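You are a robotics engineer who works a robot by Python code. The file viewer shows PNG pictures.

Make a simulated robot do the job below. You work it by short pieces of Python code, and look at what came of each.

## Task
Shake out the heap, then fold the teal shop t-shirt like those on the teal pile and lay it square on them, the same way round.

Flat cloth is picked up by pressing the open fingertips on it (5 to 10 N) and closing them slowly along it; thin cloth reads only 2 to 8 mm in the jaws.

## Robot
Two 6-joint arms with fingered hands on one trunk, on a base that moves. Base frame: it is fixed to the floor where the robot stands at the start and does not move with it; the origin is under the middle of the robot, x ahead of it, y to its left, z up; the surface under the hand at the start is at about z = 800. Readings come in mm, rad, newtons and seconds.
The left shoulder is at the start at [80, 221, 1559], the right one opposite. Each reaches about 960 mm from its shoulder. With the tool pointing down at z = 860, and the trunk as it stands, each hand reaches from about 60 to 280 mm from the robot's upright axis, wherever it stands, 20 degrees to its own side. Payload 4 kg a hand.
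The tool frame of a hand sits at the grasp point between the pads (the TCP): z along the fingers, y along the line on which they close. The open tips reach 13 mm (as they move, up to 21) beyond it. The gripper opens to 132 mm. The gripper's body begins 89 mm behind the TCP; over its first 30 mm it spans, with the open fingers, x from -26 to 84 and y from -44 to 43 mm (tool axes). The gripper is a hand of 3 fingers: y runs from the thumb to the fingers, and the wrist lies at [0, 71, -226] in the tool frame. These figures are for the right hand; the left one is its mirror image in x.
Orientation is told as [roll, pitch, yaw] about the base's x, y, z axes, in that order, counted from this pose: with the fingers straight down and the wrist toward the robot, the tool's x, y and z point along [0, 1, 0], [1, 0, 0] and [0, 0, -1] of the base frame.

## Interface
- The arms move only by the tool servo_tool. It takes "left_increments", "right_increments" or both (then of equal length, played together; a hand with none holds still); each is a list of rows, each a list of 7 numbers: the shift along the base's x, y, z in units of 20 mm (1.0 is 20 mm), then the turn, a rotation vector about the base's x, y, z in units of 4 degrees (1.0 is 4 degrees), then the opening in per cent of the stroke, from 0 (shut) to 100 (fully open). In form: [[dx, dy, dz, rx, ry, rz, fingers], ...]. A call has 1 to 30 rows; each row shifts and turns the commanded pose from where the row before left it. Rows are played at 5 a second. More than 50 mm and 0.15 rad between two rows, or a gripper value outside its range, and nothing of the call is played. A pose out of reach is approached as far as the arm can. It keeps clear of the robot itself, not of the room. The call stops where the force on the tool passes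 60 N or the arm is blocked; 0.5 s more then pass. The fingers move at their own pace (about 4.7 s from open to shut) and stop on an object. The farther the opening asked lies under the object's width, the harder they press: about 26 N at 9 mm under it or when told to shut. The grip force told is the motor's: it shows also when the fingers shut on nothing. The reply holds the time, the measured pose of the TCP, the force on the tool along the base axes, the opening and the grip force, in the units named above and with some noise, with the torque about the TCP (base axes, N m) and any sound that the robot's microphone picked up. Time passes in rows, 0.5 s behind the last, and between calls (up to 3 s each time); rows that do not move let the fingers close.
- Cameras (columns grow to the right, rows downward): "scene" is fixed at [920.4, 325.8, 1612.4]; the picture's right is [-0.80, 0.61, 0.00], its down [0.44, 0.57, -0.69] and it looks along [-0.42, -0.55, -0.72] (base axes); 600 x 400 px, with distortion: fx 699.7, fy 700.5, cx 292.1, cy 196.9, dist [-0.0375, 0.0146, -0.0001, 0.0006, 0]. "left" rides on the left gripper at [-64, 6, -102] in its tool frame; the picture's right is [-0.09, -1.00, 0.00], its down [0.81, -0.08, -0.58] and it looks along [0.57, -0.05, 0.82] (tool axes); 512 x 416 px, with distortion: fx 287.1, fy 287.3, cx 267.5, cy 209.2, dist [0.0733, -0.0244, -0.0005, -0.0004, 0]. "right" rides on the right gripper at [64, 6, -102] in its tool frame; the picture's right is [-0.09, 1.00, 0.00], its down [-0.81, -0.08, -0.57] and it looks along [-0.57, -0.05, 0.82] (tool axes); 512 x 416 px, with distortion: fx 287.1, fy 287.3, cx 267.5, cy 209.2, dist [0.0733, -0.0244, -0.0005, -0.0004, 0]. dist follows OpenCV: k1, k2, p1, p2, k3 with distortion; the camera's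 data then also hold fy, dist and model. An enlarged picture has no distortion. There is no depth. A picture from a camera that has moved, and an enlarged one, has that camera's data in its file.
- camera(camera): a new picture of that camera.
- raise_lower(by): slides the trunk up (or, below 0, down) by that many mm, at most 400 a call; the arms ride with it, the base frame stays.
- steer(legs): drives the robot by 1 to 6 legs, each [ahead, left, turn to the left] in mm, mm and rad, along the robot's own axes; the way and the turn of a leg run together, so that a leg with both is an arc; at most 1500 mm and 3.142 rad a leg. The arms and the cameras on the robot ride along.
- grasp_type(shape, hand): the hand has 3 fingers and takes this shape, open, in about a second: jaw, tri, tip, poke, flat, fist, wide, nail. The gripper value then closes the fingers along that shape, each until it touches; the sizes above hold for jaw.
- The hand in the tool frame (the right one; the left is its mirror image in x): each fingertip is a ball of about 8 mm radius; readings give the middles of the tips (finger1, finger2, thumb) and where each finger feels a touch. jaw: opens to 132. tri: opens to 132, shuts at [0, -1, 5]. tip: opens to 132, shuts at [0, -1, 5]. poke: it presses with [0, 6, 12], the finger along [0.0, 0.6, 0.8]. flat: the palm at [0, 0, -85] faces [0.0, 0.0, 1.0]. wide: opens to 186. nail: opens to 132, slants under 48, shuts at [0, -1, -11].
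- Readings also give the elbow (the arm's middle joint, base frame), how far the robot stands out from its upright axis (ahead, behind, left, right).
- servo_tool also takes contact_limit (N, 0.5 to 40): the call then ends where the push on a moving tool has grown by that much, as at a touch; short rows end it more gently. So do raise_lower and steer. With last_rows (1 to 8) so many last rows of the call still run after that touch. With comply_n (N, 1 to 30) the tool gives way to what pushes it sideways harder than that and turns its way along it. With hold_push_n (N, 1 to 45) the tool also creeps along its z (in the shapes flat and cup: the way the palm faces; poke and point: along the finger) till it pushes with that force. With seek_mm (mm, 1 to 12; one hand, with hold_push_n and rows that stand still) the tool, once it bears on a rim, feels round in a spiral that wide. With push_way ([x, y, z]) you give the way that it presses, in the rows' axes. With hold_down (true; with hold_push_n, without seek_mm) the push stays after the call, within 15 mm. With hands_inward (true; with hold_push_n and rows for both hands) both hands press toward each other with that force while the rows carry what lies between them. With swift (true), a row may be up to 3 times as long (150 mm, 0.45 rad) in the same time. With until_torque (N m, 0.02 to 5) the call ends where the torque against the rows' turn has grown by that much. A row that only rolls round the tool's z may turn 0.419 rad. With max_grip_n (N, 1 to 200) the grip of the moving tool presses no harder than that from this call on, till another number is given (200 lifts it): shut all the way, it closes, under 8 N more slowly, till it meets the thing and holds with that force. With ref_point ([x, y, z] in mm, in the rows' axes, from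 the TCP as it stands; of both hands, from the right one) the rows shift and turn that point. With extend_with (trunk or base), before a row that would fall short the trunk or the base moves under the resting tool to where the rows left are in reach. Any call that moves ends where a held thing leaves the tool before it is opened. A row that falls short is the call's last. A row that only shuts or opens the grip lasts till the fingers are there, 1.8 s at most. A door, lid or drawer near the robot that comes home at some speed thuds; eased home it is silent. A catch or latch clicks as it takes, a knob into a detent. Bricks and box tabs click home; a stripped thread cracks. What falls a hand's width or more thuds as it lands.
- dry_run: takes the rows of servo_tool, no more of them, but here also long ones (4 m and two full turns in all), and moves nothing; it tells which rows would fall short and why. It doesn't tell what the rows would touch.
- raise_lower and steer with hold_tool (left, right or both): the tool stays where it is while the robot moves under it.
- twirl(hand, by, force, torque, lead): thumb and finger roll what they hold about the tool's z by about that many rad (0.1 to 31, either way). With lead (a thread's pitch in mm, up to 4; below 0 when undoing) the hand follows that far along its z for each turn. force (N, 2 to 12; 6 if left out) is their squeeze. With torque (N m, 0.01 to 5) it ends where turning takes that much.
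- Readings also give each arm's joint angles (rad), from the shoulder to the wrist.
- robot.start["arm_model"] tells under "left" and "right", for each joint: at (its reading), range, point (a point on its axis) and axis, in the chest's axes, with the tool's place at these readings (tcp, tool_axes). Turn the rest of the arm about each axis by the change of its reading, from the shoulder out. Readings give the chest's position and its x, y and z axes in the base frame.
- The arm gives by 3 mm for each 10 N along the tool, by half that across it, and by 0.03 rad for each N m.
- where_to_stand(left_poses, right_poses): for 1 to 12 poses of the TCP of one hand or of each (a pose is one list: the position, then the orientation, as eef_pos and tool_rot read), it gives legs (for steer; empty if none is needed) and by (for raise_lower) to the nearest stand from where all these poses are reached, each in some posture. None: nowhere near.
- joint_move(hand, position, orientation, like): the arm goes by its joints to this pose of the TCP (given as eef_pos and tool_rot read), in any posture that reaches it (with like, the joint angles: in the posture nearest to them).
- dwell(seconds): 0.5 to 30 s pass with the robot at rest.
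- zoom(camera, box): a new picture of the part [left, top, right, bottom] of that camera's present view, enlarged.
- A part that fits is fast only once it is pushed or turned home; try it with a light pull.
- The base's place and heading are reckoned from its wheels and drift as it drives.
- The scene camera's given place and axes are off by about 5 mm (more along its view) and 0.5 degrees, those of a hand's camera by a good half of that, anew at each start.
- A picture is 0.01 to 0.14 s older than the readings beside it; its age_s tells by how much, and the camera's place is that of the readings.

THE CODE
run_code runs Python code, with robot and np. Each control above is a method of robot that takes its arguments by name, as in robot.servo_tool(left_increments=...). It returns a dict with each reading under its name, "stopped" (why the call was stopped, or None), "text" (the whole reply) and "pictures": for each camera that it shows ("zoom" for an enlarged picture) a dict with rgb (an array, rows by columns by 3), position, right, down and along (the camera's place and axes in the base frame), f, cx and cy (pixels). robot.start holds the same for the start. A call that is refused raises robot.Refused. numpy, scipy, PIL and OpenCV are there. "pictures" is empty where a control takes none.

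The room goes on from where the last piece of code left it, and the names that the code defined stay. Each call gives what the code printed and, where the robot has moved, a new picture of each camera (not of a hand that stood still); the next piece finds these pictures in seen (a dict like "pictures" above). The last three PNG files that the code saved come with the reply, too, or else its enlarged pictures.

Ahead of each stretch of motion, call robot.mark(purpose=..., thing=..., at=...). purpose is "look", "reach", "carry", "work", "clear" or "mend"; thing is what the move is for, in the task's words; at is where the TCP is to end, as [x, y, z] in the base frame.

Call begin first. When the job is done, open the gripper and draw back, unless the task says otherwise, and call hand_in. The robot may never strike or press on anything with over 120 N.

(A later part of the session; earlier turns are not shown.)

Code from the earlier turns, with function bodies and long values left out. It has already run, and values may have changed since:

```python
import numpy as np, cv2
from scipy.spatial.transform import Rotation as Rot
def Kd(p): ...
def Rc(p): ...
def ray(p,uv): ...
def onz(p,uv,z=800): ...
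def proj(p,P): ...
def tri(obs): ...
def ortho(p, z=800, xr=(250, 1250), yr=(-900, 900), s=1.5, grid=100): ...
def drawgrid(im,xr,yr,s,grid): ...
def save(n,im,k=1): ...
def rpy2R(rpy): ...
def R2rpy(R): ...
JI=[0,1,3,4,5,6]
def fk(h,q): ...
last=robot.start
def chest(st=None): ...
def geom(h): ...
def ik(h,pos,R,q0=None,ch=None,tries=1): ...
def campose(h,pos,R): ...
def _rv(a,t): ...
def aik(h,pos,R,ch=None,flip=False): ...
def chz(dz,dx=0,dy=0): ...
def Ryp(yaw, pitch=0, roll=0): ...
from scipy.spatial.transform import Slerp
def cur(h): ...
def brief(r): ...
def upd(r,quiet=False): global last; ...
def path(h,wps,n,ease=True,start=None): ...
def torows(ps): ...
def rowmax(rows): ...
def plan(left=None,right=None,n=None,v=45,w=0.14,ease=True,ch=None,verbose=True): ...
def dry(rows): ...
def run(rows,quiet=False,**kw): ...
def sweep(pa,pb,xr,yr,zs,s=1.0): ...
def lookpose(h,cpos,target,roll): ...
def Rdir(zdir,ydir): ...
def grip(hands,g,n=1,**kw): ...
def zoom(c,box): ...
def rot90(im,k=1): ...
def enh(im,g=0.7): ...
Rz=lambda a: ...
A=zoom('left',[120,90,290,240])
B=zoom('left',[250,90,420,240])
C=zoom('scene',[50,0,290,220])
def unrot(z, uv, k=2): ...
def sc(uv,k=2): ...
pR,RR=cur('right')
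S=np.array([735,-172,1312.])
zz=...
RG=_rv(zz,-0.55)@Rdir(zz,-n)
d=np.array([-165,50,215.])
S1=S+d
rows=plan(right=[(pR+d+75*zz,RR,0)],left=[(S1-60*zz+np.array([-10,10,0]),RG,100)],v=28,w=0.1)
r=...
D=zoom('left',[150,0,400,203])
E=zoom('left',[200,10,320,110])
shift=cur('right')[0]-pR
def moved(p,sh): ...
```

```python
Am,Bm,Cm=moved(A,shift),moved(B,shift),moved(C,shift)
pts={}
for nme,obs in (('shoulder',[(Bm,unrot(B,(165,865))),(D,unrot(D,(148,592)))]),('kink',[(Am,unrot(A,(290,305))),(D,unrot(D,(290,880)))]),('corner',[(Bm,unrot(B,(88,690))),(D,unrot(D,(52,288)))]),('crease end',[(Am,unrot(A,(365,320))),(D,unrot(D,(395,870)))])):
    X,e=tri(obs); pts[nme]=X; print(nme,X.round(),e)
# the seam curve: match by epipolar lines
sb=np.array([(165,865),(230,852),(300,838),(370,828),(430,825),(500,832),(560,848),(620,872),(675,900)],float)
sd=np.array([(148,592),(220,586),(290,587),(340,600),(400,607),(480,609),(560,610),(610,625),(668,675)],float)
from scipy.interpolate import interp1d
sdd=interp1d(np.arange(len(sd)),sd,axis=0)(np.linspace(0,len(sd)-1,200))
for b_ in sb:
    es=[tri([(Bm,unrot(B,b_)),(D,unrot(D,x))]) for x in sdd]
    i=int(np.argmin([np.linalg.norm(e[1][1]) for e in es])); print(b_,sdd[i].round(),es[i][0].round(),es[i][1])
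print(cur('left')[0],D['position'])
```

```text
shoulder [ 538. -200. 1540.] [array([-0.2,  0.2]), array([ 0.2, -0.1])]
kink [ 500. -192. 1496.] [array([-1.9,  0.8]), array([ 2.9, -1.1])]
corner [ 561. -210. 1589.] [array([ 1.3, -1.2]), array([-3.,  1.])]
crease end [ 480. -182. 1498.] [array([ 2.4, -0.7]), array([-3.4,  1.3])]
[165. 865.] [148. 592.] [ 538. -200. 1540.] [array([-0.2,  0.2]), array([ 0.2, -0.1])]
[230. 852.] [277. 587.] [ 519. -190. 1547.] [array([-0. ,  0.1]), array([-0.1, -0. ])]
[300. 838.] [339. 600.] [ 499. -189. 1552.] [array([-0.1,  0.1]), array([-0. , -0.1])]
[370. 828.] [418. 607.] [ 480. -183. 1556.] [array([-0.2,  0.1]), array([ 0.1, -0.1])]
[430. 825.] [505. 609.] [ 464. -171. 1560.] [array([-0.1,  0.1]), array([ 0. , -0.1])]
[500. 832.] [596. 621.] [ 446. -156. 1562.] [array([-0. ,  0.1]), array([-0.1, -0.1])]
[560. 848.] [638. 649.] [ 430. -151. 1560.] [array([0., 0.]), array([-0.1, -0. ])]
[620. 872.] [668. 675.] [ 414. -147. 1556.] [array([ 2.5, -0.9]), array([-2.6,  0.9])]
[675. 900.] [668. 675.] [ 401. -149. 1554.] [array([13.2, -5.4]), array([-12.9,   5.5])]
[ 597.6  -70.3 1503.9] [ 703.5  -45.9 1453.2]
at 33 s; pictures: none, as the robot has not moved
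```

```python
pR2,RR2=cur('right')
n2=np.array([0.32,0.94,0.04]); n2/=np.linalg.norm(n2)
out2=np.array([0.86,-0.28,-0.43]); out2-=n2*(out2@n2); out2/=np.linalg.norm(out2)
G2=pts['shoulder']-22*out2+10*np.array([0.42,-0.18,0.89])-4*n2; print(G2)
res=[]
for x in(400,450,500):
 for y in(-240,-160,-80):
  for z_ in(1650,1733,1800):
   for da in(0.3,0.5,0.7):
    best=max(((aik('right',[x,y,z_],Rz(0.8+da)@Ryp(-1.57,pt))[0],pt) for pt in(-1.5,-1.7)))
    if best[0]<0.08: continue
    g=np.array([x,y,z_])+Rz(da)@(G2-pR2); nn=Rz(da)@n2; oo=Rz(da)@out2
    for az in(-165,-150,-135):
      for el in(-10,10,30):
        z=np.array([np.cos(np.radians(az))*np.cos(np.radians(el)),np.sin(np.radians(az))*np.cos(np.radians(el)),np.sin(np.radians(el))])
        for tw in(0.25,0.5,0.75):
            R=_rv(z,tw)@Rdir(z,nn); m,q=aik('left',g,R); m2=aik('left',g-50*z,R)[0]
            if min(m,m2)>0.06 and q[6]>0: res.append((round(float(abs(R[:,1]@nn)),2),round(float(-z@oo),2),round(float(m),2),round(float(best[0]),2),[x,y,z_],da,best[1],az,el,tw,q[JI].round(2).tolist()))
res.sort(key=lambda r:-(r[0]+0.7*r[1]+min(r[2],r[3],0.2)))
for r_ in res[:20]: print(r_)
print(last['left_joint angles'],last['right_joint angles'])
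```

```text
[ 521.57489929 -199.79006554 1557.94060128]
(0.69, 0.77, 0.13, 0.21, [450, -240, 1650], 0.5, -1.7, -150, -10, 0.75, [-0.35, 0.91, 1.09, 1.94, -1.61, 2.87])
(0.72, 0.81, 0.07, 0.13, [500, -160, 1650], 0.7, -1.7, -150, -10, 0.75, [-0.2, 0.93, 1.05, 1.98, -1.74, 2.94])
(0.62, 0.69, 0.23, 0.31, [450, -240, 1650], 0.3, -1.7, -150, -10, 0.75, [-0.36, 0.98, 0.95, 1.95, -1.63, 2.77])
(0.62, 0.69, 0.11, 0.32, [450, -160, 1650], 0.3, -1.5, -150, -10, 0.75, [-0.24, 0.89, 1.11, 2.01, -1.7, 2.89])
(0.62, 0.69, 0.1, 0.32, [400, -240, 1650], 0.3, -1.7, -150, -10, 0.75, [-0.39, 0.83, 1.25, 1.94, -1.56, 2.9])
(0.6, 0.66, 0.22, 0.14, [500, -240, 1650], 0.5, -1.7, -135, -10, 0.75, [-0.29, 0.88, 1.13, 1.88, -1.44, 2.79])
(0.62, 0.69, 0.09, 0.41, [450, -240, 1733], 0.3, -1.7, -150, -10, 0.75, [-0.36, 1.08, 1.0, 1.96, -1.58, 2.91])
(0.6, 0.66, 0.13, 0.24, [500, -160, 1650], 0.5, -1.7, -135, -10, 0.75, [-0.16, 0.83, 1.24, 1.93, -1.53, 2.87])
(0.6, 0.66, 0.1, 0.21, [450, -240, 1650], 0.5, -1.7, -135, -10, 0.75, [-0.31, 0.75, 1.4, 1.85, -1.38, 2.9])
(0.6, 0.66, 0.07, 0.24, [500, -240, 1733], 0.5, -1.7, -135, -10, 0.75, [-0.29, 0.99, 1.18, 1.86, -1.4, 2.93])
(0.6, 0.66, 0.07, 0.32, [500, -80, 1650], 0.5, -1.7, -135, -10, 0.75, [-0.03, 0.8, 1.28, 2.0, -1.62, 2.93])
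(0.51, 0.55, 0.2, 0.31, [450, -240, 1650], 0.3, -1.7, -135, -10, 0.75, [-0.33, 0.8, 1.29, 1.89, -1.4, 2.8])
(0.51, 0.55, 0.33, 0.25, [500, -240, 1650], 0.3, -1.7, -135, -10, 0.75, [-0.3, 0.95, 0.99, 1.92, -1.47, 2.67])
(0.51, 0.55, 0.23, 0.35, [500, -160, 1650], 0.3, -1.7, -135, -10, 0.75, [-0.18, 0.88, 1.12, 1.96, -1.55, 2.77])
(0.51, 0.55, 0.19, 0.35, [500, -240, 1733], 0.3, -1.7, -135, -10, 0.75, [-0.3, 1.05, 1.04, 1.9, -1.42, 2.81])
(0.51, 0.55, 0.16, 0.38, [500, -80, 1650], 0.3, -1.7, -135, -10, 0.75, [-0.06, 0.85, 1.18, 2.01, -1.64, 2.84])
(0.51, 0.55, 0.12, 0.32, [450, -160, 1650], 0.3, -1.5, -135, -10, 0.75, [-0.2, 0.74, 1.39, 1.94, -1.48, 2.88])
(0.51, 0.55, 0.1, 0.32, [400, -240, 1650], 0.3, -1.7, -135, -10, 0.75, [-0.36, 0.68, 1.52, 1.85, -1.34, 2.9])
(0.51, 0.55, 0.1, 0.41, [500, -240, 1800], 0.3, -1.7, -135, -10, 0.75, [-0.3, 1.16, 1.03, 1.88, -1.39, 2.9])
(0.51, 0.55, 0.09, 0.44, [500, -160, 1733], 0.3, -1.7, -135, -10, 0.75, [-0.18, 0.99, 1.17, 1.95, -1.49, 2.91])
[-0.23, 0.829, 0.0, 0.92, 2.674, -1.573, 2.183] [0.768, 1.054, 0.0, 2.25, 2.262, -1.52, 1.731]
at 33 s; pictures: none, as the robot has not moved
```

```python
from scipy.optimize import minimize
def cfg(x):
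    pr=np.array(x[:3])*100; da,pt,az,el,tw=x[3:]
    Rr=Rz(0.8+da)@Ryp(-1.57,pt)
    g=pr+Rz(da)@(G2-pR2); nn=Rz(da)@n2; oo=Rz(da)@out2
    z=np.array([np.cos(az)*np.cos(el),np.sin(az)*np.cos(el),np.sin(el)])
    R=_rv(z,tw)@Rdir(z,nn)
    return pr,Rr,g,R,nn,oo,z
def cost(x):
    pr,Rr,g,R,nn,oo,z=cfg(x)
    m,q=aik('left',g,R); m2,q2=aik('left',g-80*z,R); m3=aik('right',pr,Rr)[0]; m4=aik('right',pr+50*z,Rr)[0]
    pen=sum(max(0,0.12-v) for v in(m,m2,m3,m4))*10+(q[6]<0)*5+(q2[6]<0)*5+max(0,-1.7-x[4])*5+max(0,4.7-x[0])*2
    return -abs(R[:,1]@nn)+0.5*(z@oo)+pen
o=minimize(cost,[4.8,-2.3,16.3,0.55,-1.68,np.radians(-150),-0.2,0.75],method='Nelder-Mead',options=dict(maxfev=2500))
pr,Rr,g,RG,nn,oo,zz=cfg(o.x); print(o.x.round(2),o.fun,g.round(),RG.round(2),'ny',RG[:,1]@nn,'zo',zz@oo,aik('left',g,RG),aik('right',pr,Rr))
rows=plan(right=[(pr+50*zz,Rr,0)],left=[(g-80*zz,RG,100)],v=22,w=0.09)
r=robot.dry_run(**{h+'_increments':rows[h] for h in rows}); print(r['text'])
```

```text
[ 4.7  -2.26 16.28  0.57 -1.7  -2.6  -0.22  0.68] -1.1162513123497584 [ 527. -141. 1453.] [[-0.48 -0.27 -0.83]
 [ 0.47  0.72 -0.5 ]
 [ 0.74 -0.63 -0.22]] ny 0.7414994735764356 zo -0.7495036775466456 (np.float64(0.12000005712363038), array([-0.30661271,  0.90404478,  0.        ,  1.07628184,  1.86925892,
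       -1.64899181,  2.88196994])) (np.float64(0.13086318995837654), array([ 0.5186742 ,  0.76073873,  0.        ,  1.90361574,  2.55956044,
       -1.87626681,  1.23004986]))
left n 14 max [3.79 0.08] min margin 0.12 at 13 end 0.12
right n 14 max [9.72 0.05] min margin 0.13 at 13 end 0.13
every row is in reach
left fingertips at the last pose, as now bent (base frame): [[575.0, -56.0, 1413.0], [564.0, -45.0, 1431.0], [611.0, -157.0, 1518.0]]
right fingertips at the last pose, as now bent (base frame): [[440.0, -251.0, 1629.0], [441.0, -248.0, 1606.0], [419.0, -248.0, 1617.0]]
at 33 s; pictures: scene
```

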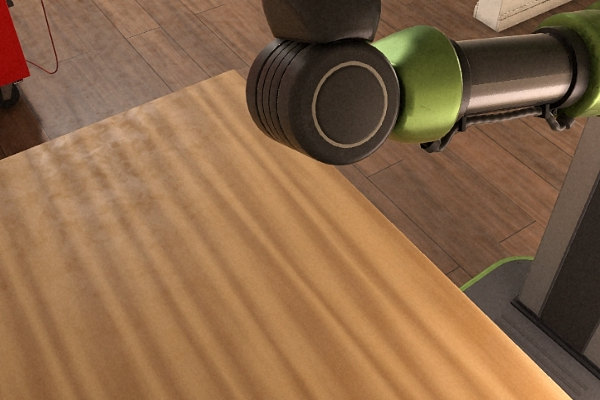

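```python
robot.mark(purpose='reach',thing="the t-shirt's shoulder",at=[float(x) for x in g])
r=run(rows)
```

```text
t 36.0 stopped None
  left [593.6, -101.8, 1470.9] [1.283, 0.691, 1.927] F [2.5, -0.3, 0.7] w 131.8 gf 0.2
  right [427.5, -251.4, 1616.9] [1.7, 0.002, -0.202] F [-1.3, -3.9, 2.2] w 13.9 gf 26.0
  base [-2.1, -1.0, -0.002] chest [5.5, -2.1, 1558.6]
   left joints allow a turn about the tool's z of: [0.349, -0.175] | right joints allow a turn about the tool's z of: [1.745, -0.175]
at 36 s; pictures: scene, right, left
```

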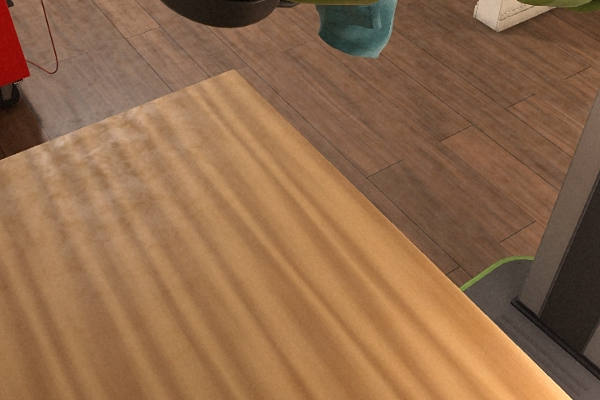

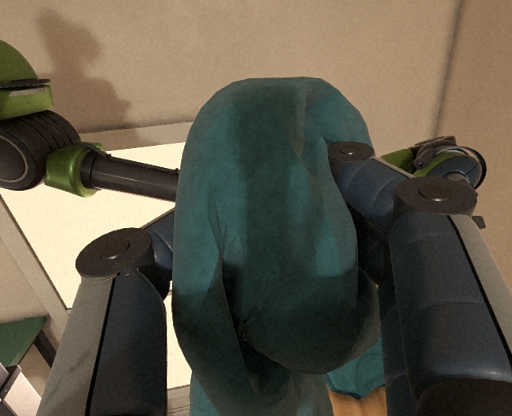

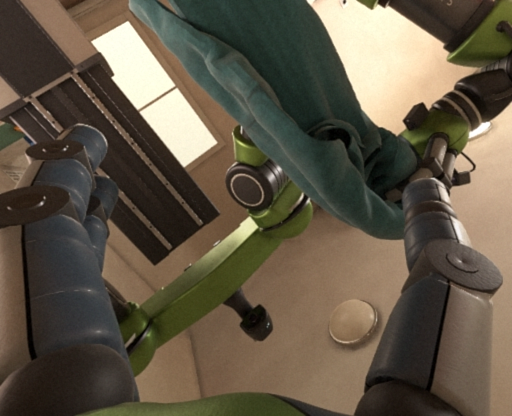

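```python
L4=robot.camera(camera='left')['pictures']['left']
F=zoom('left',[140,0,400,211]); im=enh(F['rgb'],1).copy()
pRn=cur('right')[0]; da=o.x[3]
for nme in('shoulder','corner','kink'):
    X=pRn+Rz(da)@(pts[nme]-pR2); uv=proj(F,X)[0]; print(nme,X.round(),uv.round(1)); cv2.circle(im,tuple(int(v) for v in uv),3,(255,0,0),-1)
save('z1',rot90(im),2)
```

```text
shoulder [ 498. -159. 1423.] [213.9 162. ]
corner [ 524. -155. 1472.] [306.2 274.6]
kink [ 462. -172. 1380.] [152.2  74.5]
at 36 s; pictures: z1.png
```

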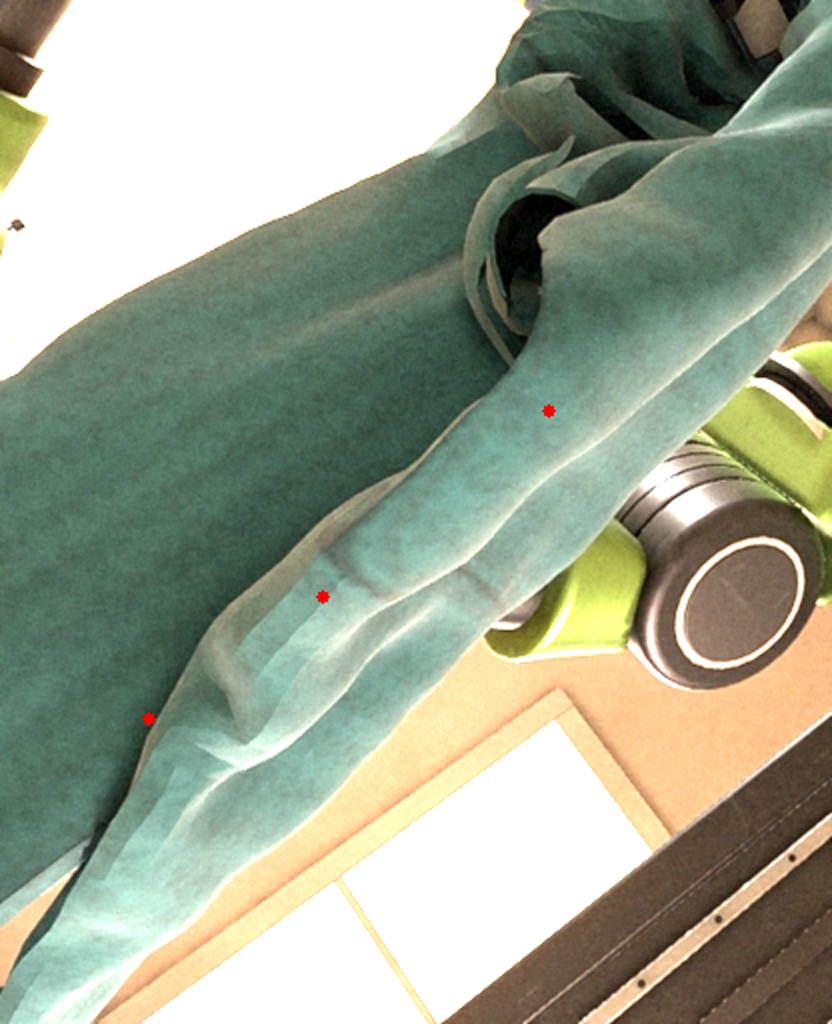

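```python
Xp=pRn+Rz(da)@(pts['shoulder']-pR2)
v=ray(F,unrot(F,(325,550)))[0]; Xs=F['position']+v*((Xp-F['position'])@v); print(Xs.round())
g1=g+(Xs-Xp)+10*(-zz)
rows=plan(left=[(g1,RG,90)],n=5)
r=run(rows)
H=zoom('left',[140,0,400,211]); im=enh(H['rgb'],1).copy()
uv=proj(H,Xs)[0]; cv2.circle(im,tuple(int(v) for v in uv),2,(255,0,0),-1)
save('z1',rot90(im),2)
```

```text
[ 501. -165. 1428.]
left n 5 max [18.69  0.  ] min margin 0.14 at 4 end 0.14
t 38.0 stopped None
  left [537.9, -141.9, 1459.3] [1.281, 0.691, 1.927] F [3.1, -0.2, 1.2] w 119.8 gf 0.1
  right [427.8, -251.3, 1617.0] [1.698, 0.004, -0.202] F [-1.2, -3.9, 2.1] w 13.9 gf 25.5
  base [-2.1, -1.0, -0.002] chest [5.3, -2.2, 1558.6]
   left joints allow a turn about the tool's z of: [0.698, 0.0]
at 38 s; pictures: scene, left, z1.png
```

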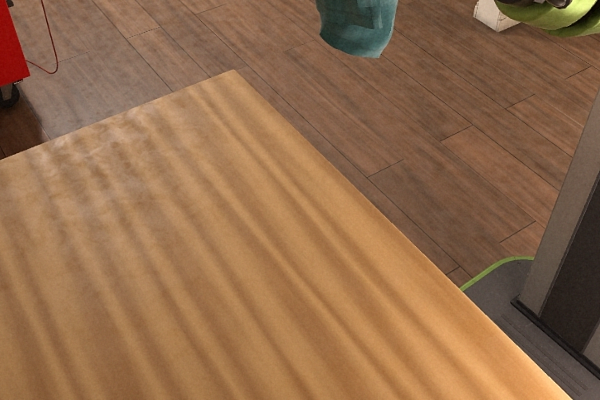

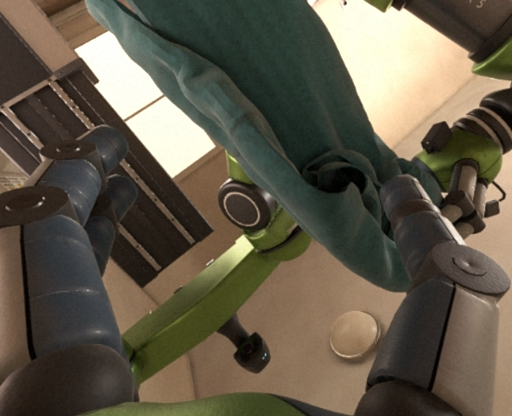

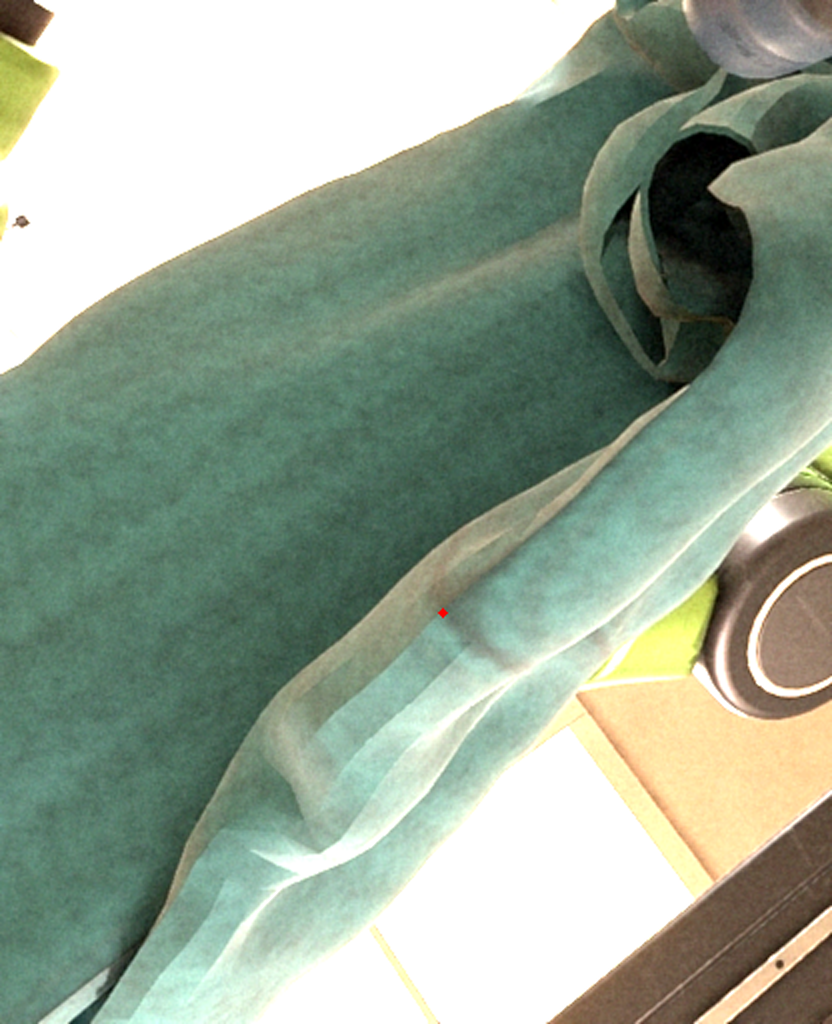

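```python
for nme,a,b in(('sh',(325,550),(443,610)),('coltip',(540,240),(710,188)),('crease',(195,742),(252,850)),('seamback',(380,597),(525,668)),('collar far',(510,362),(660,372))):
    X,e=tri([(F,unrot(F,a)),(H,unrot(H,b))]); pl,Rl=cur('left'); print(nme,X.round(),e,'tool',(Rl.T@(X-pl)).round())
print(oo,nn, 'tool',Rl.T@oo,Rl.T@nn)
```

```text
sh [ 498. -166. 1428.] [array([0.2, 0. ]), array([-0.2, -0.1])] tool [-16.  13.  53.]
coltip [ 499. -198. 1496.] [array([ 1. , -0.4]), array([-1.3,  0.4])] tool [ 19. -53.  53.]
crease [ 449. -167. 1381.] [array([ 0., -0.]), array([0.1, 0. ])] tool [-27.  56. 104.]
seamback [ 499. -153. 1431.] [array([1.6, 0.8]), array([-2.2, -1.2])] tool [-7. 20. 44.]
collar far [ 478. -187. 1478.] [array([-3.2, -0.2]), array([4.3, 0.2])] tool [ 22. -29.  69.]
[ 0.87350973  0.22976278 -0.4291734 ] [-0.23563242  0.97100838  0.04025033] tool [-0.62829251  0.20472401 -0.75055752] [ 0.6020563   0.73896584 -0.30241974]
at 38 s; pictures: none, as the robot has not moved
```

```python
pR3,RR3=cur('right'); sh=np.array([498,-166,1428.])
ed=np.array([1,-32,68.]); ed/=np.linalg.norm(ed)
ins=-oo-ed*(-oo@ed); ins/=np.linalg.norm(ins); n3=np.cross(ed,ins); n3*=np.sign(n3@nn); print(ins,n3,n3@Rl[:,1])
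G3=sh+20*ins+5*ed
def cfg3(x):
    pr=pR3+np.array(x[:3])*100; da=x[3]
    R=Rot.from_rotvec(x[4:7]).as_matrix()@Rl
    return pr,Rz(da)@RR3,pr+Rz(da)@(G3-pR3),R,Rz(da)@n3,Rz(da)@ins
def cost3(x):
    pr,Rr,g,R,nn_,ii=cfg3(x)
    m,q=aik('left',g,R); m3=aik('right',pr,Rr)[0]; m2,q2=aik('left',g-40*R[:,2],R)
    pen=sum(max(0,0.07-v) for v in(m,m2,m3))*10+(q[6]<0)*5+(q2[6]<0)*5
    return -abs(R[:,1]@nn_)-0.3*(R[:,2]@ii)+pen+0.02*np.sum(np.array(x[:3])**2)
best=None
for k in range(4):
    o3=minimize(cost3,np.r_[0.4,0.2,-0.3*k,0,0,0,0]+np.random.randn(7)*0.03,method='Powell',options=dict(maxfev=1500))
    pr,Rr,g,R,nn_,ii=cfg3(o3.x); print(o3.x.round(2),round(o3.fun,2),'ny',(R[:,1]@nn_).round(2),'zi',(R[:,2]@ii).round(2),aik('left',g,R)[1][JI].round(2))
    if best is None or o3.fun<best.fun: best=o3
```

```text
[-9.99503190e-01 -3.15175530e-02 -1.33213313e-04] [-0.02857186  0.90428736  0.42596717] 0.3893145287826137
[ 0.   -0.   -0.    0.04  0.15  0.05 -0.32] -0.85 ny 0.56 zi 0.97 [-0.44  0.99  0.88  1.84 -1.87  2.93]
[ 0.02 -0.04 -0.    0.04  0.21  0.   -0.32] -0.89 ny 0.6 zi 0.95 [-0.44  1.01  0.88  1.77 -1.88  2.93]
[ 0.02 -0.04 -0.    0.03  0.22 -0.01 -0.32] -0.89 ny 0.61 zi 0.95 [-0.44  1.02  0.88  1.75 -1.88  2.93]
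[-0.63 -0.41  0.24 -0.18  0.16 -0.04 -0.44] -0.83 ny 0.56 zi 0.93 [-0.57  1.05  0.88  1.79 -1.87  2.92]
at 38 s; pictures: none, as the robot has not moved
```

```python
Rn=Rot.from_rotvec([0.21,0,-0.31]).as_matrix()@Rl
gT=G3-4*Rn[:,2]
rows=plan(left=[(gT,Rn,80)],n=7)
r=robot.dry_run(left_increments=rows['left']); print(r['text'])
if 'every row' in r['text']:
    robot.mark(purpose='reach',thing="the t-shirt's shoulder",at=[float(x) for x in gT])
    r=run(rows)
```

```text
left n 7 max [12.75  0.07] min margin 0.08 at 5 end 0.08
every row is in reach
left fingertips at the last pose, as now bent (base frame): [[479.0, -115.0, 1391.0], [471.0, -105.0, 1411.0], [478.0, -227.0, 1463.0]]
t 40.0 stopped None
  left [481.5, -168.5, 1433.4] [1.229, 0.478, 1.592] F [1.9, 0.5, 1.8] w 105.6 gf 0.1
  right [427.7, -251.3, 1617.0] [1.698, 0.004, -0.202] F [-1.1, -3.8, 2.4] w 13.9 gf 25.8
  base [-2.1, -1.0, -0.002] chest [5.3, -2.6, 1558.6]
   left joints allow a turn about the tool's z of: [0.349, 0.0]
at 40 s; pictures: scene, left
```

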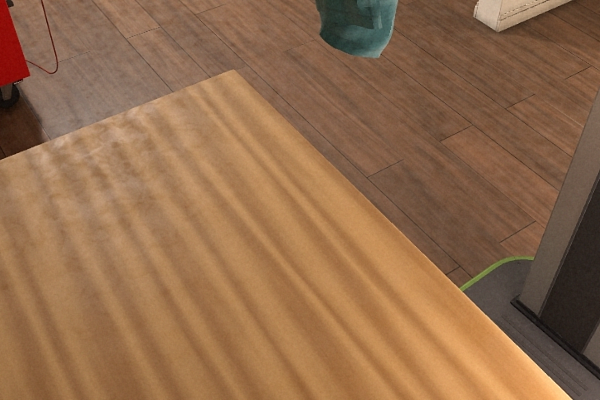

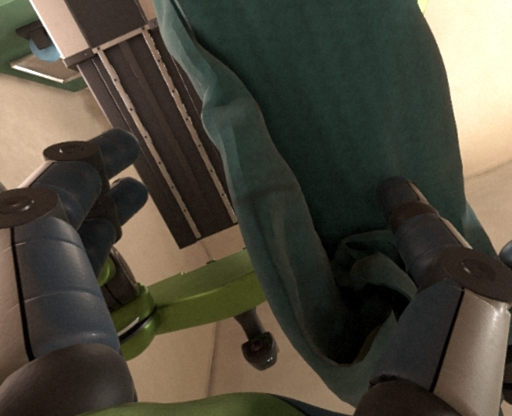

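```python
r=grip(['left'],0,2)
print(r['left_fingertips'])
```

```text
t 43.8 stopped None
  left [481.5, -168.5, 1433.5] [1.229, 0.478, 1.592] F [2.0, 0.7, 1.9] w 0.0 gf 26.1
  right [427.6, -251.5, 1617.0] [1.698, 0.002, -0.202] F [-1.1, -4.1, 2.1] w 13.9 gf 25.6
  base [-2.1, -1.0, -0.002] chest [5.2, -2.7, 1558.6]
   left joints allow a turn about the tool's z of: [0.349, 0.0] | left_mean force: [1.86, 0.6, 1.8] | right_mean force: [-1.19, -3.84, 2.15]
[[-12.2, 4.8, 5.9], [11.5, 6.5, 5.6], [-0.6, -5.2, 4.5]]
at 44 s; pictures: scene, left
```

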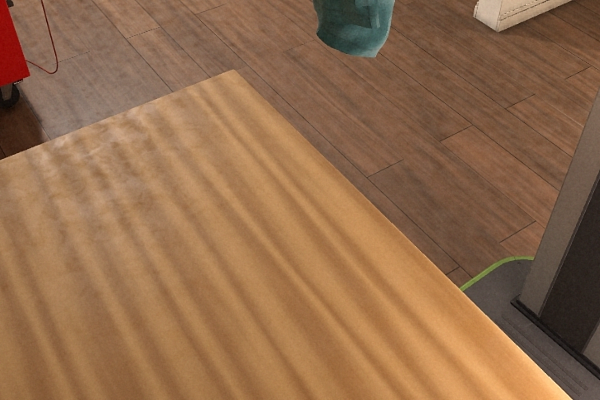

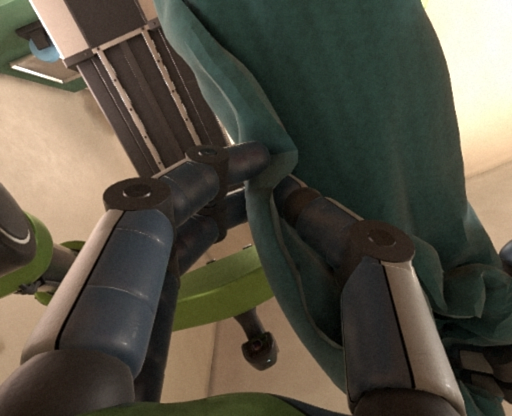

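```python
H=zoom('left',[190,110,340,240]); save('z1',enh(H['rgb'],0.8),2)
print(r['text'])
for pos in([600,-150,1650],[650,-100,1680],[600,-100,1500]):
  for yaw in (2.6,2.0,1.57,0.8,0,-0.8,-1.57,-2.0,-2.4,-2.6):
    print(pos,yaw,[(pt,round(float(aik('left',pos,Ryp(yaw,pt))[0]),2)) for pt in(0.3,0,-0.3,-0.6,-0.9,-1.2)])
```

```text
t: 43.8
left_eef_pos: [481.5, -168.5, 1433.5]
left_tool_rot: [1.229, 0.478, 1.592]
left_wrist_force: [2.0, 0.7, 1.9]
left_mean force: [1.86, 0.6, 1.8]
left_moment: [0.04, -0.16, -0.1]
left_grip_width: 0.0
left_grasp_force: 26.1
left_shape: jaw
left_fingertips: [[-12.2, 4.8, 5.9], [11.5, 6.5, 5.6], [-0.6, -5.2, 4.5]]
left_joint angles: [-0.438, 1.002, 0.0, 0.92, 1.761, -1.873, 2.953]
left_elbow: [385.0, 78.0, 1388.9]
right_eef_pos: [427.6, -251.5, 1617.0]
right_tool_rot: [1.698, 0.002, -0.202]
right_wrist_force: [-1.1, -4.1, 2.1]
right_mean force: [-1.19, -3.84, 2.15]
right_moment: [-0.76, -0.01, -0.27]
right_grip_width: 13.9
right_grasp_force: 25.6
right_shape: jaw
right_fingertips: [[11.2, 11.4, 3.1], [-12.0, 11.0, 3.4], [0.4, -9.8, 0.5]]
right_joint angles: [0.62, 0.702, 0.0, 2.002, 2.67, -1.868, 1.293]
right_elbow: [301.0, -378.0, 1297.0]
left joints allow a turn about the tool's z of: [0.349, 0.0]
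trunk travel left (down, up): [-811.0, 29.0]
robot x, y, heading: [-2.1, -1.0, -0.002]
stands out: [750.0, 290.0, 310.0, 540.0]
chest position: [5.2, -2.7, 1558.6]
chest axes: [[1.0, 0.0, -0.0034], [0.0, 1.0, 0.0017], [0.0034, -0.0017, 1.0]]
[600, -150, 1650] 2.6 [(0.3, 0.01), (0, -0.1), (-0.3, -0.04), (-0.6, 0.09), (-0.9, 0.19), (-1.2, 0.24)]
[600, -150, 1650] 2.0 [(0.3, 0.08), (0, 0.02), (-0.3, 0.04), (-0.6, 0.14), (-0.9, 0.32), (-1.2, 0.56)]
[600, -150, 1650] 1.57 [(0.3, -0.08), (0, -0.03), (-0.3, -0.05), (-0.6, -0.02), (-0.9, 0.1), (-1.2, 0.3)]
[600, -150, 1650] 0.8 [(0.3, -0.49), (0, -0.07), (-0.3, -0.31), (-0.6, -0.35), (-0.9, -0.31), (-1.2, -0.16)]
[600, -150, 1650] 0 [(0.3, -0.86), (0, -0.47), (-0.3, -0.55), (-0.6, -0.67), (-0.9, -0.6), (-1.2, -0.42)]
[600, -150, 1650] -0.8 [(0.3, -0.96), (0, -0.57), (-0.3, -0.1), (-0.6, -0.64), (-0.9, -0.49), (-1.2, -0.27)]
[600, -150, 1650] -1.57 [(0.3, -0.77), (0, -0.33), (-0.3, -0.37), (-0.6, -0.25), (-0.9, -0.07), (-1.2, 0.13)]
[600, -150, 1650] -2.0 [(0.3, -0.56), (0, -0.09), (-0.3, -0.17), (-0.6, -0.01), (-0.9, 0.19), (-1.2, 0.4)]
[600, -150, 1650] -2.4 [(0.3, -0.34), (0, -0.11), (-0.3, -0.01), (-0.6, 0.18), (-0.9, 0.41), (-1.2, 0.65)]
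[600, -150, 1650] -2.6 [(0.3, -0.23), (0, -0.06), (-0.3, 0.05), (-0.6, 0.25), (-0.9, 0.5), (-1.2, 0.76)]
[650, -100, 1680] 2.6 [(0.3, -0.17), (0, -0.12), (-0.3, -0.0), (-0.6, 0.12), (-0.9, 0.22), (-1.2, 0.3)]
[650, -100, 1680] 2.0 [(0.3, -0.27), (0, 0.1), (-0.3, 0.09), (-0.6, 0.16), (-0.9, 0.31), (-1.2, 0.56)]
[650, -100, 1680] 1.57 [(0.3, -0.44), (0, 0.06), (-0.3, -0.01), (-0.6, 0.01), (-0.9, 0.1), (-1.2, 0.29)]
[650, -100, 1680] 0.8 [(0.3, -0.84), (0, -0.41), (-0.3, -0.25), (-0.6, -0.32), (-0.9, -0.29), (-1.2, -0.16)]
[650, -100, 1680] 0 [(0.3, -1.17), (0, -0.77), (-0.3, -0.27), (-0.6, -0.6), (-0.9, -0.57), (-1.2, -0.41)]
[650, -100, 1680] -0.8 [(0.3, -1.23), (0, -0.82), (-0.3, -0.32), (-0.6, -0.55), (-0.9, -0.44), (-1.2, -0.24)]
[650, -100, 1680] -1.57 [(0.3, -1.01), (0, -0.55), (-0.3, -0.02), (-0.6, -0.19), (-0.9, -0.02), (-1.2, 0.18)]
[650, -100, 1680] -2.0 [(0.3, -0.8), (0, -0.3), (-0.3, -0.09), (-0.6, 0.04), (-0.9, 0.23), (-1.2, 0.45)]
[650, -100, 1680] -2.4 [(0.3, -0.58), (0, -0.05), (-0.3, 0.05), (-0.6, 0.22), (-0.9, 0.44), (-1.2, 0.69)]
[650, -100, 1680] -2.6 [(0.3, -0.48), (0, 0.07), (-0.3, 0.11), (-0.6, 0.29), (-0.9, 0.53), (-1.2, 0.71)]
[600, -100, 1500] 2.6 [(0.3, -0.06), (0, -0.14), (-0.3, -0.02), (-0.6, 0.08), (-0.9, 0.13), (-1.2, 0.12)]
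[600, -100, 1500] 2.0 [(0.3, -0.04), (0, -0.02), (-0.3, 0.06), (-0.6, 0.22), (-0.9, 0.44), (-1.2, 0.36)]
[600, -100, 1500] 1.57 [(0.3, -0.08), (0, -0.09), (-0.3, -0.06), (-0.6, 0.03), (-0.9, 0.21), (-1.2, 0.38)]
[600, -100, 1500] 0.8 [(0.3, -0.3), (0, -0.35), (-0.3, -0.38), (-0.6, -0.35), (-0.9, -0.25), (-1.2, -0.03)]
[600, -100, 1500] 0 [(0.3, -0.22), (0, -0.72), (-0.3, -0.76), (-0.6, -0.72), (-0.9, -0.58), (-1.2, -0.34)]
[600, -100, 1500] -0.8 [(0.3, -0.29), (0, -0.83), (-0.3, -0.79), (-0.6, -0.65), (-0.9, -0.46), (-1.2, -0.22)]
[600, -100, 1500] -1.57 [(0.3, -0.03), (0, -0.5), (-0.3, -0.39), (-0.6, -0.23), (-0.9, -0.04), (-1.2, 0.17)]
[600, -100, 1500] -2.0 [(0.3, -0.37), (0, -0.31), (-0.3, -0.17), (-0.6, 0.02), (-0.9, 0.23), (-1.2, 0.44)]
[600, -100, 1500] -2.4 [(0.3, -0.26), (0, -0.16), (-0.3, 0.0), (-0.6, 0.22), (-0.9, 0.46), (-1.2, 0.62)]
[600, -100, 1500] -2.6 [(0.3, -0.21), (0, -0.11), (-0.3, 0.07), (-0.6, 0.3), (-0.9, 0.56), (-1.2, 0.59)]
at 44 s; pictures: z1.png
```

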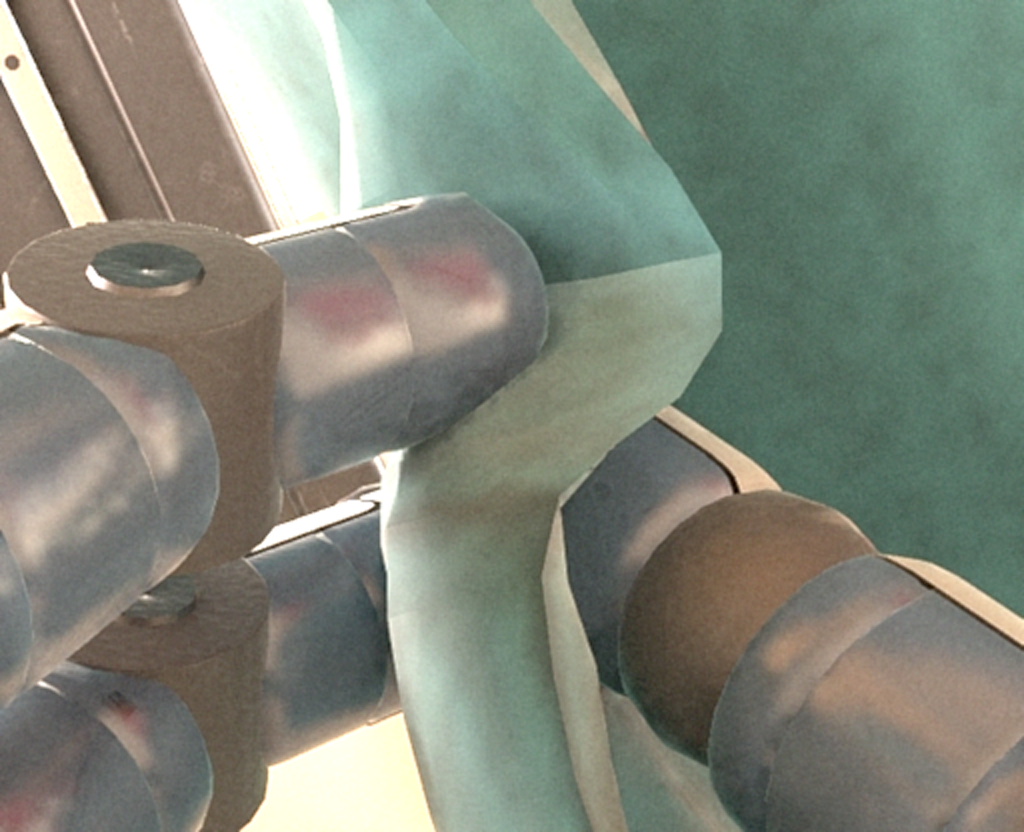

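```python
RL2=Rz(-0.5)@Ryp(1.8,-1.0)
RL1=Slerp([0,1],Rot.from_matrix([cur('left')[1],RL2]))(0.55).as_matrix()
RRa=Rz(0.95)@Ryp(-1.57,-1.6); RRb=Rz(0.7)@Ryp(-1.57,-1.45)
rows=plan(left=[([560,-85,1560],RL1,0,0.55),([620,-90,1685],RL2,0,1)],right=[([510,-235,1585],RRa,0,0.55),([565,-205,1540],RRb,0,1)],v=30,w=0.12)
pl=cur('left')[0]+np.cumsum(np.array(rows['left'])[:,:3]*20,0); pr=cur('right')[0]+np.cumsum(np.array(rows['right'])[:,:3]*20,0)
print(np.linalg.norm(pl-pr,axis=1).round())
r=robot.dry_run(**{h+'_increments':rows[h] for h in rows}); print(r['text'])
```

```text
left n 20 max [19.16  0.12] min margin 0.04 at 7 end 0.19
right n 20 max [9.99 0.04] min margin 0.13 at 0 end 0.24
[207. 202. 196. 191. 186. 182. 177. 173. 169. 164. 160. 156. 153. 154.
 156. 162. 170. 180. 190. 193.]
every row is in reach
left fingertips at the last pose, as now bent (base frame): [[633.0, -88.0, 1691.0], [620.0, -86.0, 1671.0], [621.0, -96.0, 1684.0]]
right fingertips at the last pose, as now bent (base frame): [[576.0, -210.0, 1552.0], [574.0, -212.0, 1528.0], [560.0, -196.0, 1540.0]]
at 44 s; pictures: scene
```

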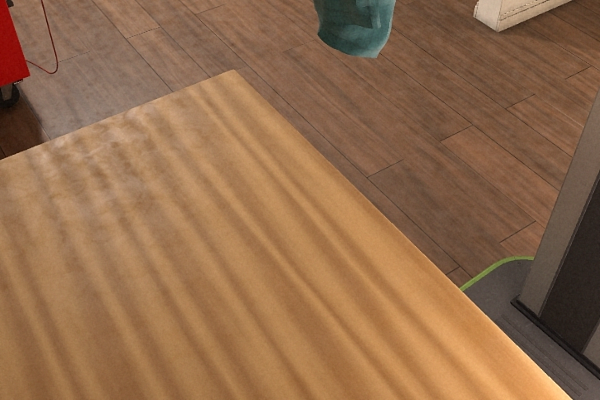

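```python
rows=plan(left=[([560,-110,1565],RL1,0,0.55),([625,-140,1700],RL2,0,1)],right=[([505,-260,1590],RRa,0,0.55),([565,-255,1555],RRb,0,1)],v=30,w=0.12)
r=robot.dry_run(**{h+'_increments':rows[h] for h in rows}); print(r['text'])
if 'every row' in r['text']:
    robot.mark(purpose='work',thing='the t-shirt (take it over by its shoulder)',at=[625,-140,1700])
    r=run(rows)
```

```text
left n 20 max [20.43  0.12] min margin 0.06 at 8 end 0.24
right n 20 max [8.81 0.04] min margin 0.13 at 0 end 0.2
every row is in reach
left fingertips at the last pose, as now bent (base frame): [[638.0, -138.0, 1706.0], [625.0, -136.0, 1686.0], [626.0, -146.0, 1699.0]]
right fingertips at the last pose, as now bent (base frame): [[576.0, -260.0, 1567.0], [574.0, -262.0, 1543.0], [560.0, -246.0, 1555.0]]
t 48.8 stopped None
  left [625.0, -139.8, 1700.1] [-0.984, 0.187, 1.196] F [2.7, 0.5, -1.2] w 0.0 gf 25.7
  right [565.0, -254.8, 1555.0] [1.456, 0.0, -0.871] F [0.2, -2.2, 3.4] w 13.9 gf 26.2
  base [-2.1, -1.0, -0.002] chest [5.1, -2.3, 1558.6]
   left joints allow a turn about the tool's z of: [0.349, -1.047] | right joints allow a turn about the tool's z of: [1.745, -0.349]
at 49 s; pictures: scene, right, left
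```

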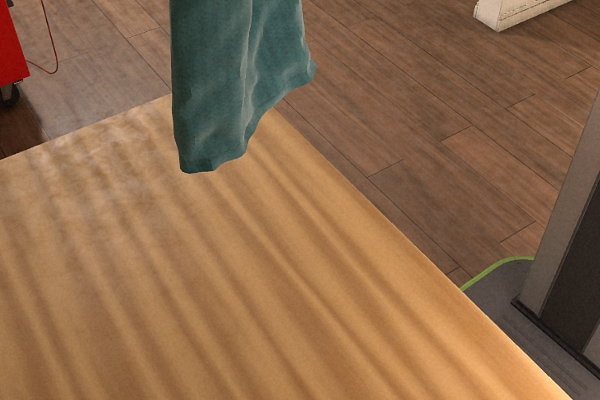

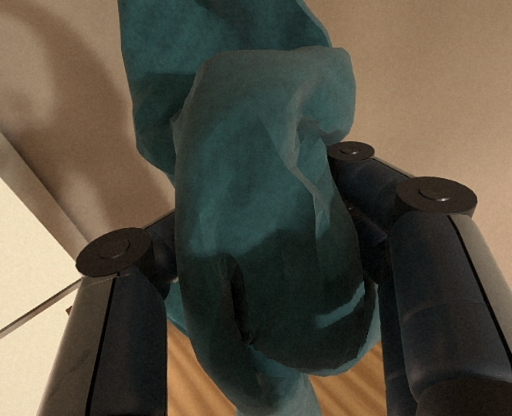

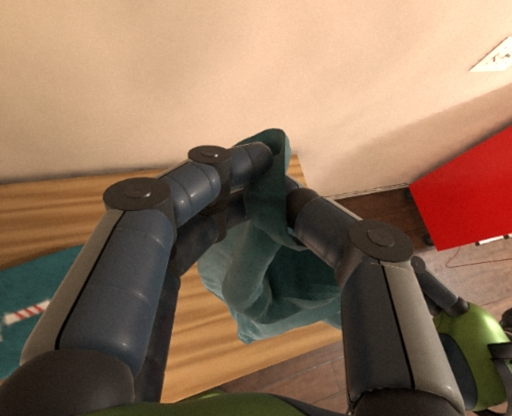

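```python
for cp in ([480,-620,1400],[400,-560,1400],[560,-640,1400]):
    print(cp)
    for roll in np.arange(0,3.1,0.5):
        p,R=lookpose('right',np.array(cp,float),[560,-120,1330],roll); m,q=aik('right',p,R)
        print('  ',roll,p.round(),R[:,2].round(2),round(m,2),q[JI].round(2),round(Rot.from_matrix(R@cur('right')[1].T).magnitude(),2))
print(last['right_joint angles'])
```

```text
[480, -620, 1400]
   0.0 [ 498. -501. 1389.] [0.14 0.88 0.46] -0.03 [ 0.82  1.08  0.24  1.88 -2.97 -0.13] 0.91
   0.5 [ 501. -502. 1389.] [0.41 0.82 0.39] -0.43 [ 0.89  0.73  0.86  2.65 -2.44  1.03] 0.82
   1.0 [ 503. -502. 1387.] [0.61 0.77 0.2 ] 0.0 [ 0.96  0.55  1.21  2.54 -2.    1.42] 1.0
   1.5 [ 504. -503. 1384.] [ 0.7   0.71 -0.07] 0.33 [ 1.03  0.46  1.49  2.29 -1.68  1.85] 1.34
   2.0 [ 504. -503. 1382.] [ 0.64  0.68 -0.35] 0.48 [ 1.05  0.47  1.68  1.94 -1.53  2.35] 1.74
   2.5 [ 502. -503. 1379.] [ 0.46  0.68 -0.57] 0.16 [ 1.02  0.56  1.75  1.57 -1.6   2.84] 2.18
   3.0 [ 500. -503. 1378.] [ 0.2   0.71 -0.68] -0.06 [ 0.96  0.69  1.69  1.26 -1.82 -3.06] 2.64
[400, -560, 1400]
   0.0 [ 441. -447. 1388.] [0.31 0.84 0.45] -0.54 [ 0.89  0.54  1.25  2.61 -2.55  0.65] 0.77
   0.5 [ 443. -448. 1387.] [0.56 0.74 0.38] -0.17 [ 0.96  0.38  1.45  2.63 -2.18  1.04] 0.72
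   1.0 [ 445. -449. 1386.] [0.75 0.64 0.19] 0.2 [ 1.04  0.24  1.69  2.5  -1.81  1.43] 0.96
   1.5 [ 446. -450. 1383.] [ 0.82  0.57 -0.08] 0.49 [ 1.1   0.17  1.92  2.24 -1.52  1.89] 1.35
   2.0 [ 446. -450. 1380.] [ 0.76  0.55 -0.36] 0.47 [ 1.13  0.2   2.1   1.86 -1.4   2.46] 1.78
   2.5 [ 444. -450. 1378.] [ 0.58  0.58 -0.58] -0.02 [ 1.09  0.32  2.16  1.47 -1.53  3.02] 2.24
   3.0 [ 442. -449. 1377.] [ 0.32  0.65 -0.68] 0.17 [ 1.01  0.49  2.11  1.2  -1.82 -2.83] 2.7
[560, -640, 1400]
   0.0 [ 559. -520. 1389.] [0.   0.89 0.46] -0.72 [ 0.74  1.12  0.21  2.22 -3.02  0.24] 1.03
   0.5 [ 562. -520. 1389.] [0.28 0.88 0.39] -0.36 [ 0.8   1.08  0.21  2.48 -2.73  0.85] 0.92
   1.0 [ 564. -520. 1387.] [0.48 0.85 0.2 ] -0.25 [ 0.87  0.88  0.62  2.49 -2.26  1.31] 1.04
   1.5 [ 565. -520. 1385.] [ 0.57  0.82 -0.07] 0.17 [ 0.93  0.71  1.07  2.3  -1.84  1.76] 1.34
   2.0 [ 565. -521. 1382.] [ 0.52  0.78 -0.35] 0.37 [ 0.96  0.68  1.3   1.97 -1.64  2.23] 1.72
   2.5 [ 564. -521. 1380.] [ 0.34  0.75 -0.57] 0.32 [ 0.93  0.75  1.38  1.6  -1.66  2.68] 2.14
   3.0 [ 561. -521. 1379.] [ 0.08  0.73 -0.67] -0.02 [ 0.87  0.88  1.31  1.26 -1.82  3.02] 2.58
[0.576, 0.646, 0.0, 2.101, 1.916, -1.806, 1.271]
at 49 s; pictures: none, as the robot has not moved
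```

```python
robot.mark(purpose='clear',thing="the t-shirt's back",at=[470,-475,1385])
r=grip(['right'],70,1,quiet=True)
p0,Rr0=cur('right')
pV,RV=lookpose('right',np.array([440,-590,1400.]),[570,-120,1320],1.4)
rows=plan(right=[(p0-70*Rr0[:,2]+[0,0,-10],Rr0,100,0.25),(pV,RV,100,1)],v=35,w=0.13)
rr=robot.dry_run(right_increments=rows['right']); print(rr['text'])
if 'every row' in rr['text']: r=run(rows)
```

```text
right n 15 max [34.03  0.13] min margin 0.16 at 3 end 0.37
every row is in reach
right fingertips at the last pose, as now bent (base frame): [[498.0, -496.0, 1334.0], [484.0, -478.0, 1327.0], [471.0, -459.0, 1434.0]]
t 54.3 stopped None
  left [625.0, -140.1, 1699.6] [-0.986, 0.187, 1.195] F [3.0, 0.3, -1.8] w 0.0 gf 26.1
  right [477.0, -476.2, 1381.6] [1.459, 1.243, -0.977] F [1.0, -2.3, 4.0] w 132.0 gf 0.0
  base [-2.1, -1.0, -0.002] chest [4.2, -2.9, 1558.6]
   right joints allow a turn about the tool's z of: [1.047, -0.524]
at 54 s; pictures: scene, right
```

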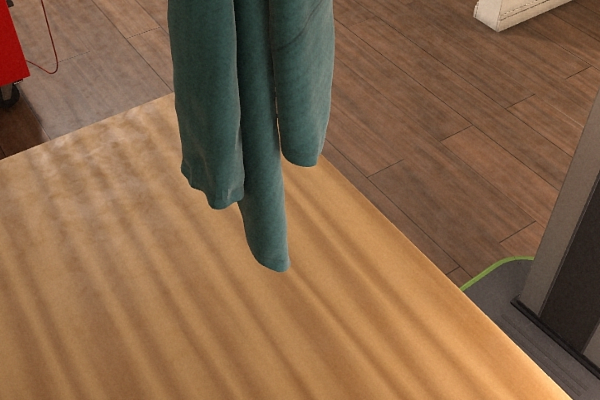

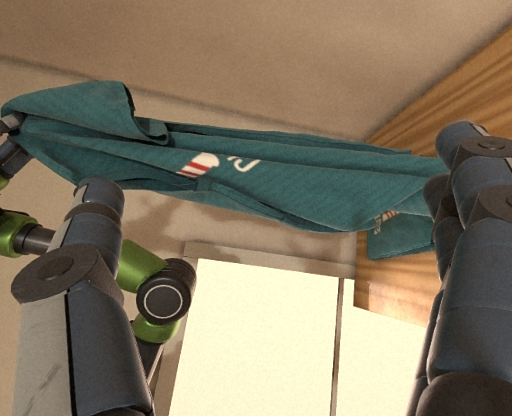

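```python
R2=robot.camera(camera='right')['pictures']['right']
A=zoom('right',[0,60,210,230]); B=zoom('right',[180,110,370,264]); C=zoom('scene',[150,0,360,280])
save('z1',rot90(enh(A['rgb'],1),-1),2);save('z2',rot90(enh(B['rgb'],1),-1),2);save('z3',enh(C['rgb'],1),2)
print(C['rgb'].shape)
```

```text
(396, 600, 3)
at 58 s; pictures: z1.png, z2.png, z3.png
```

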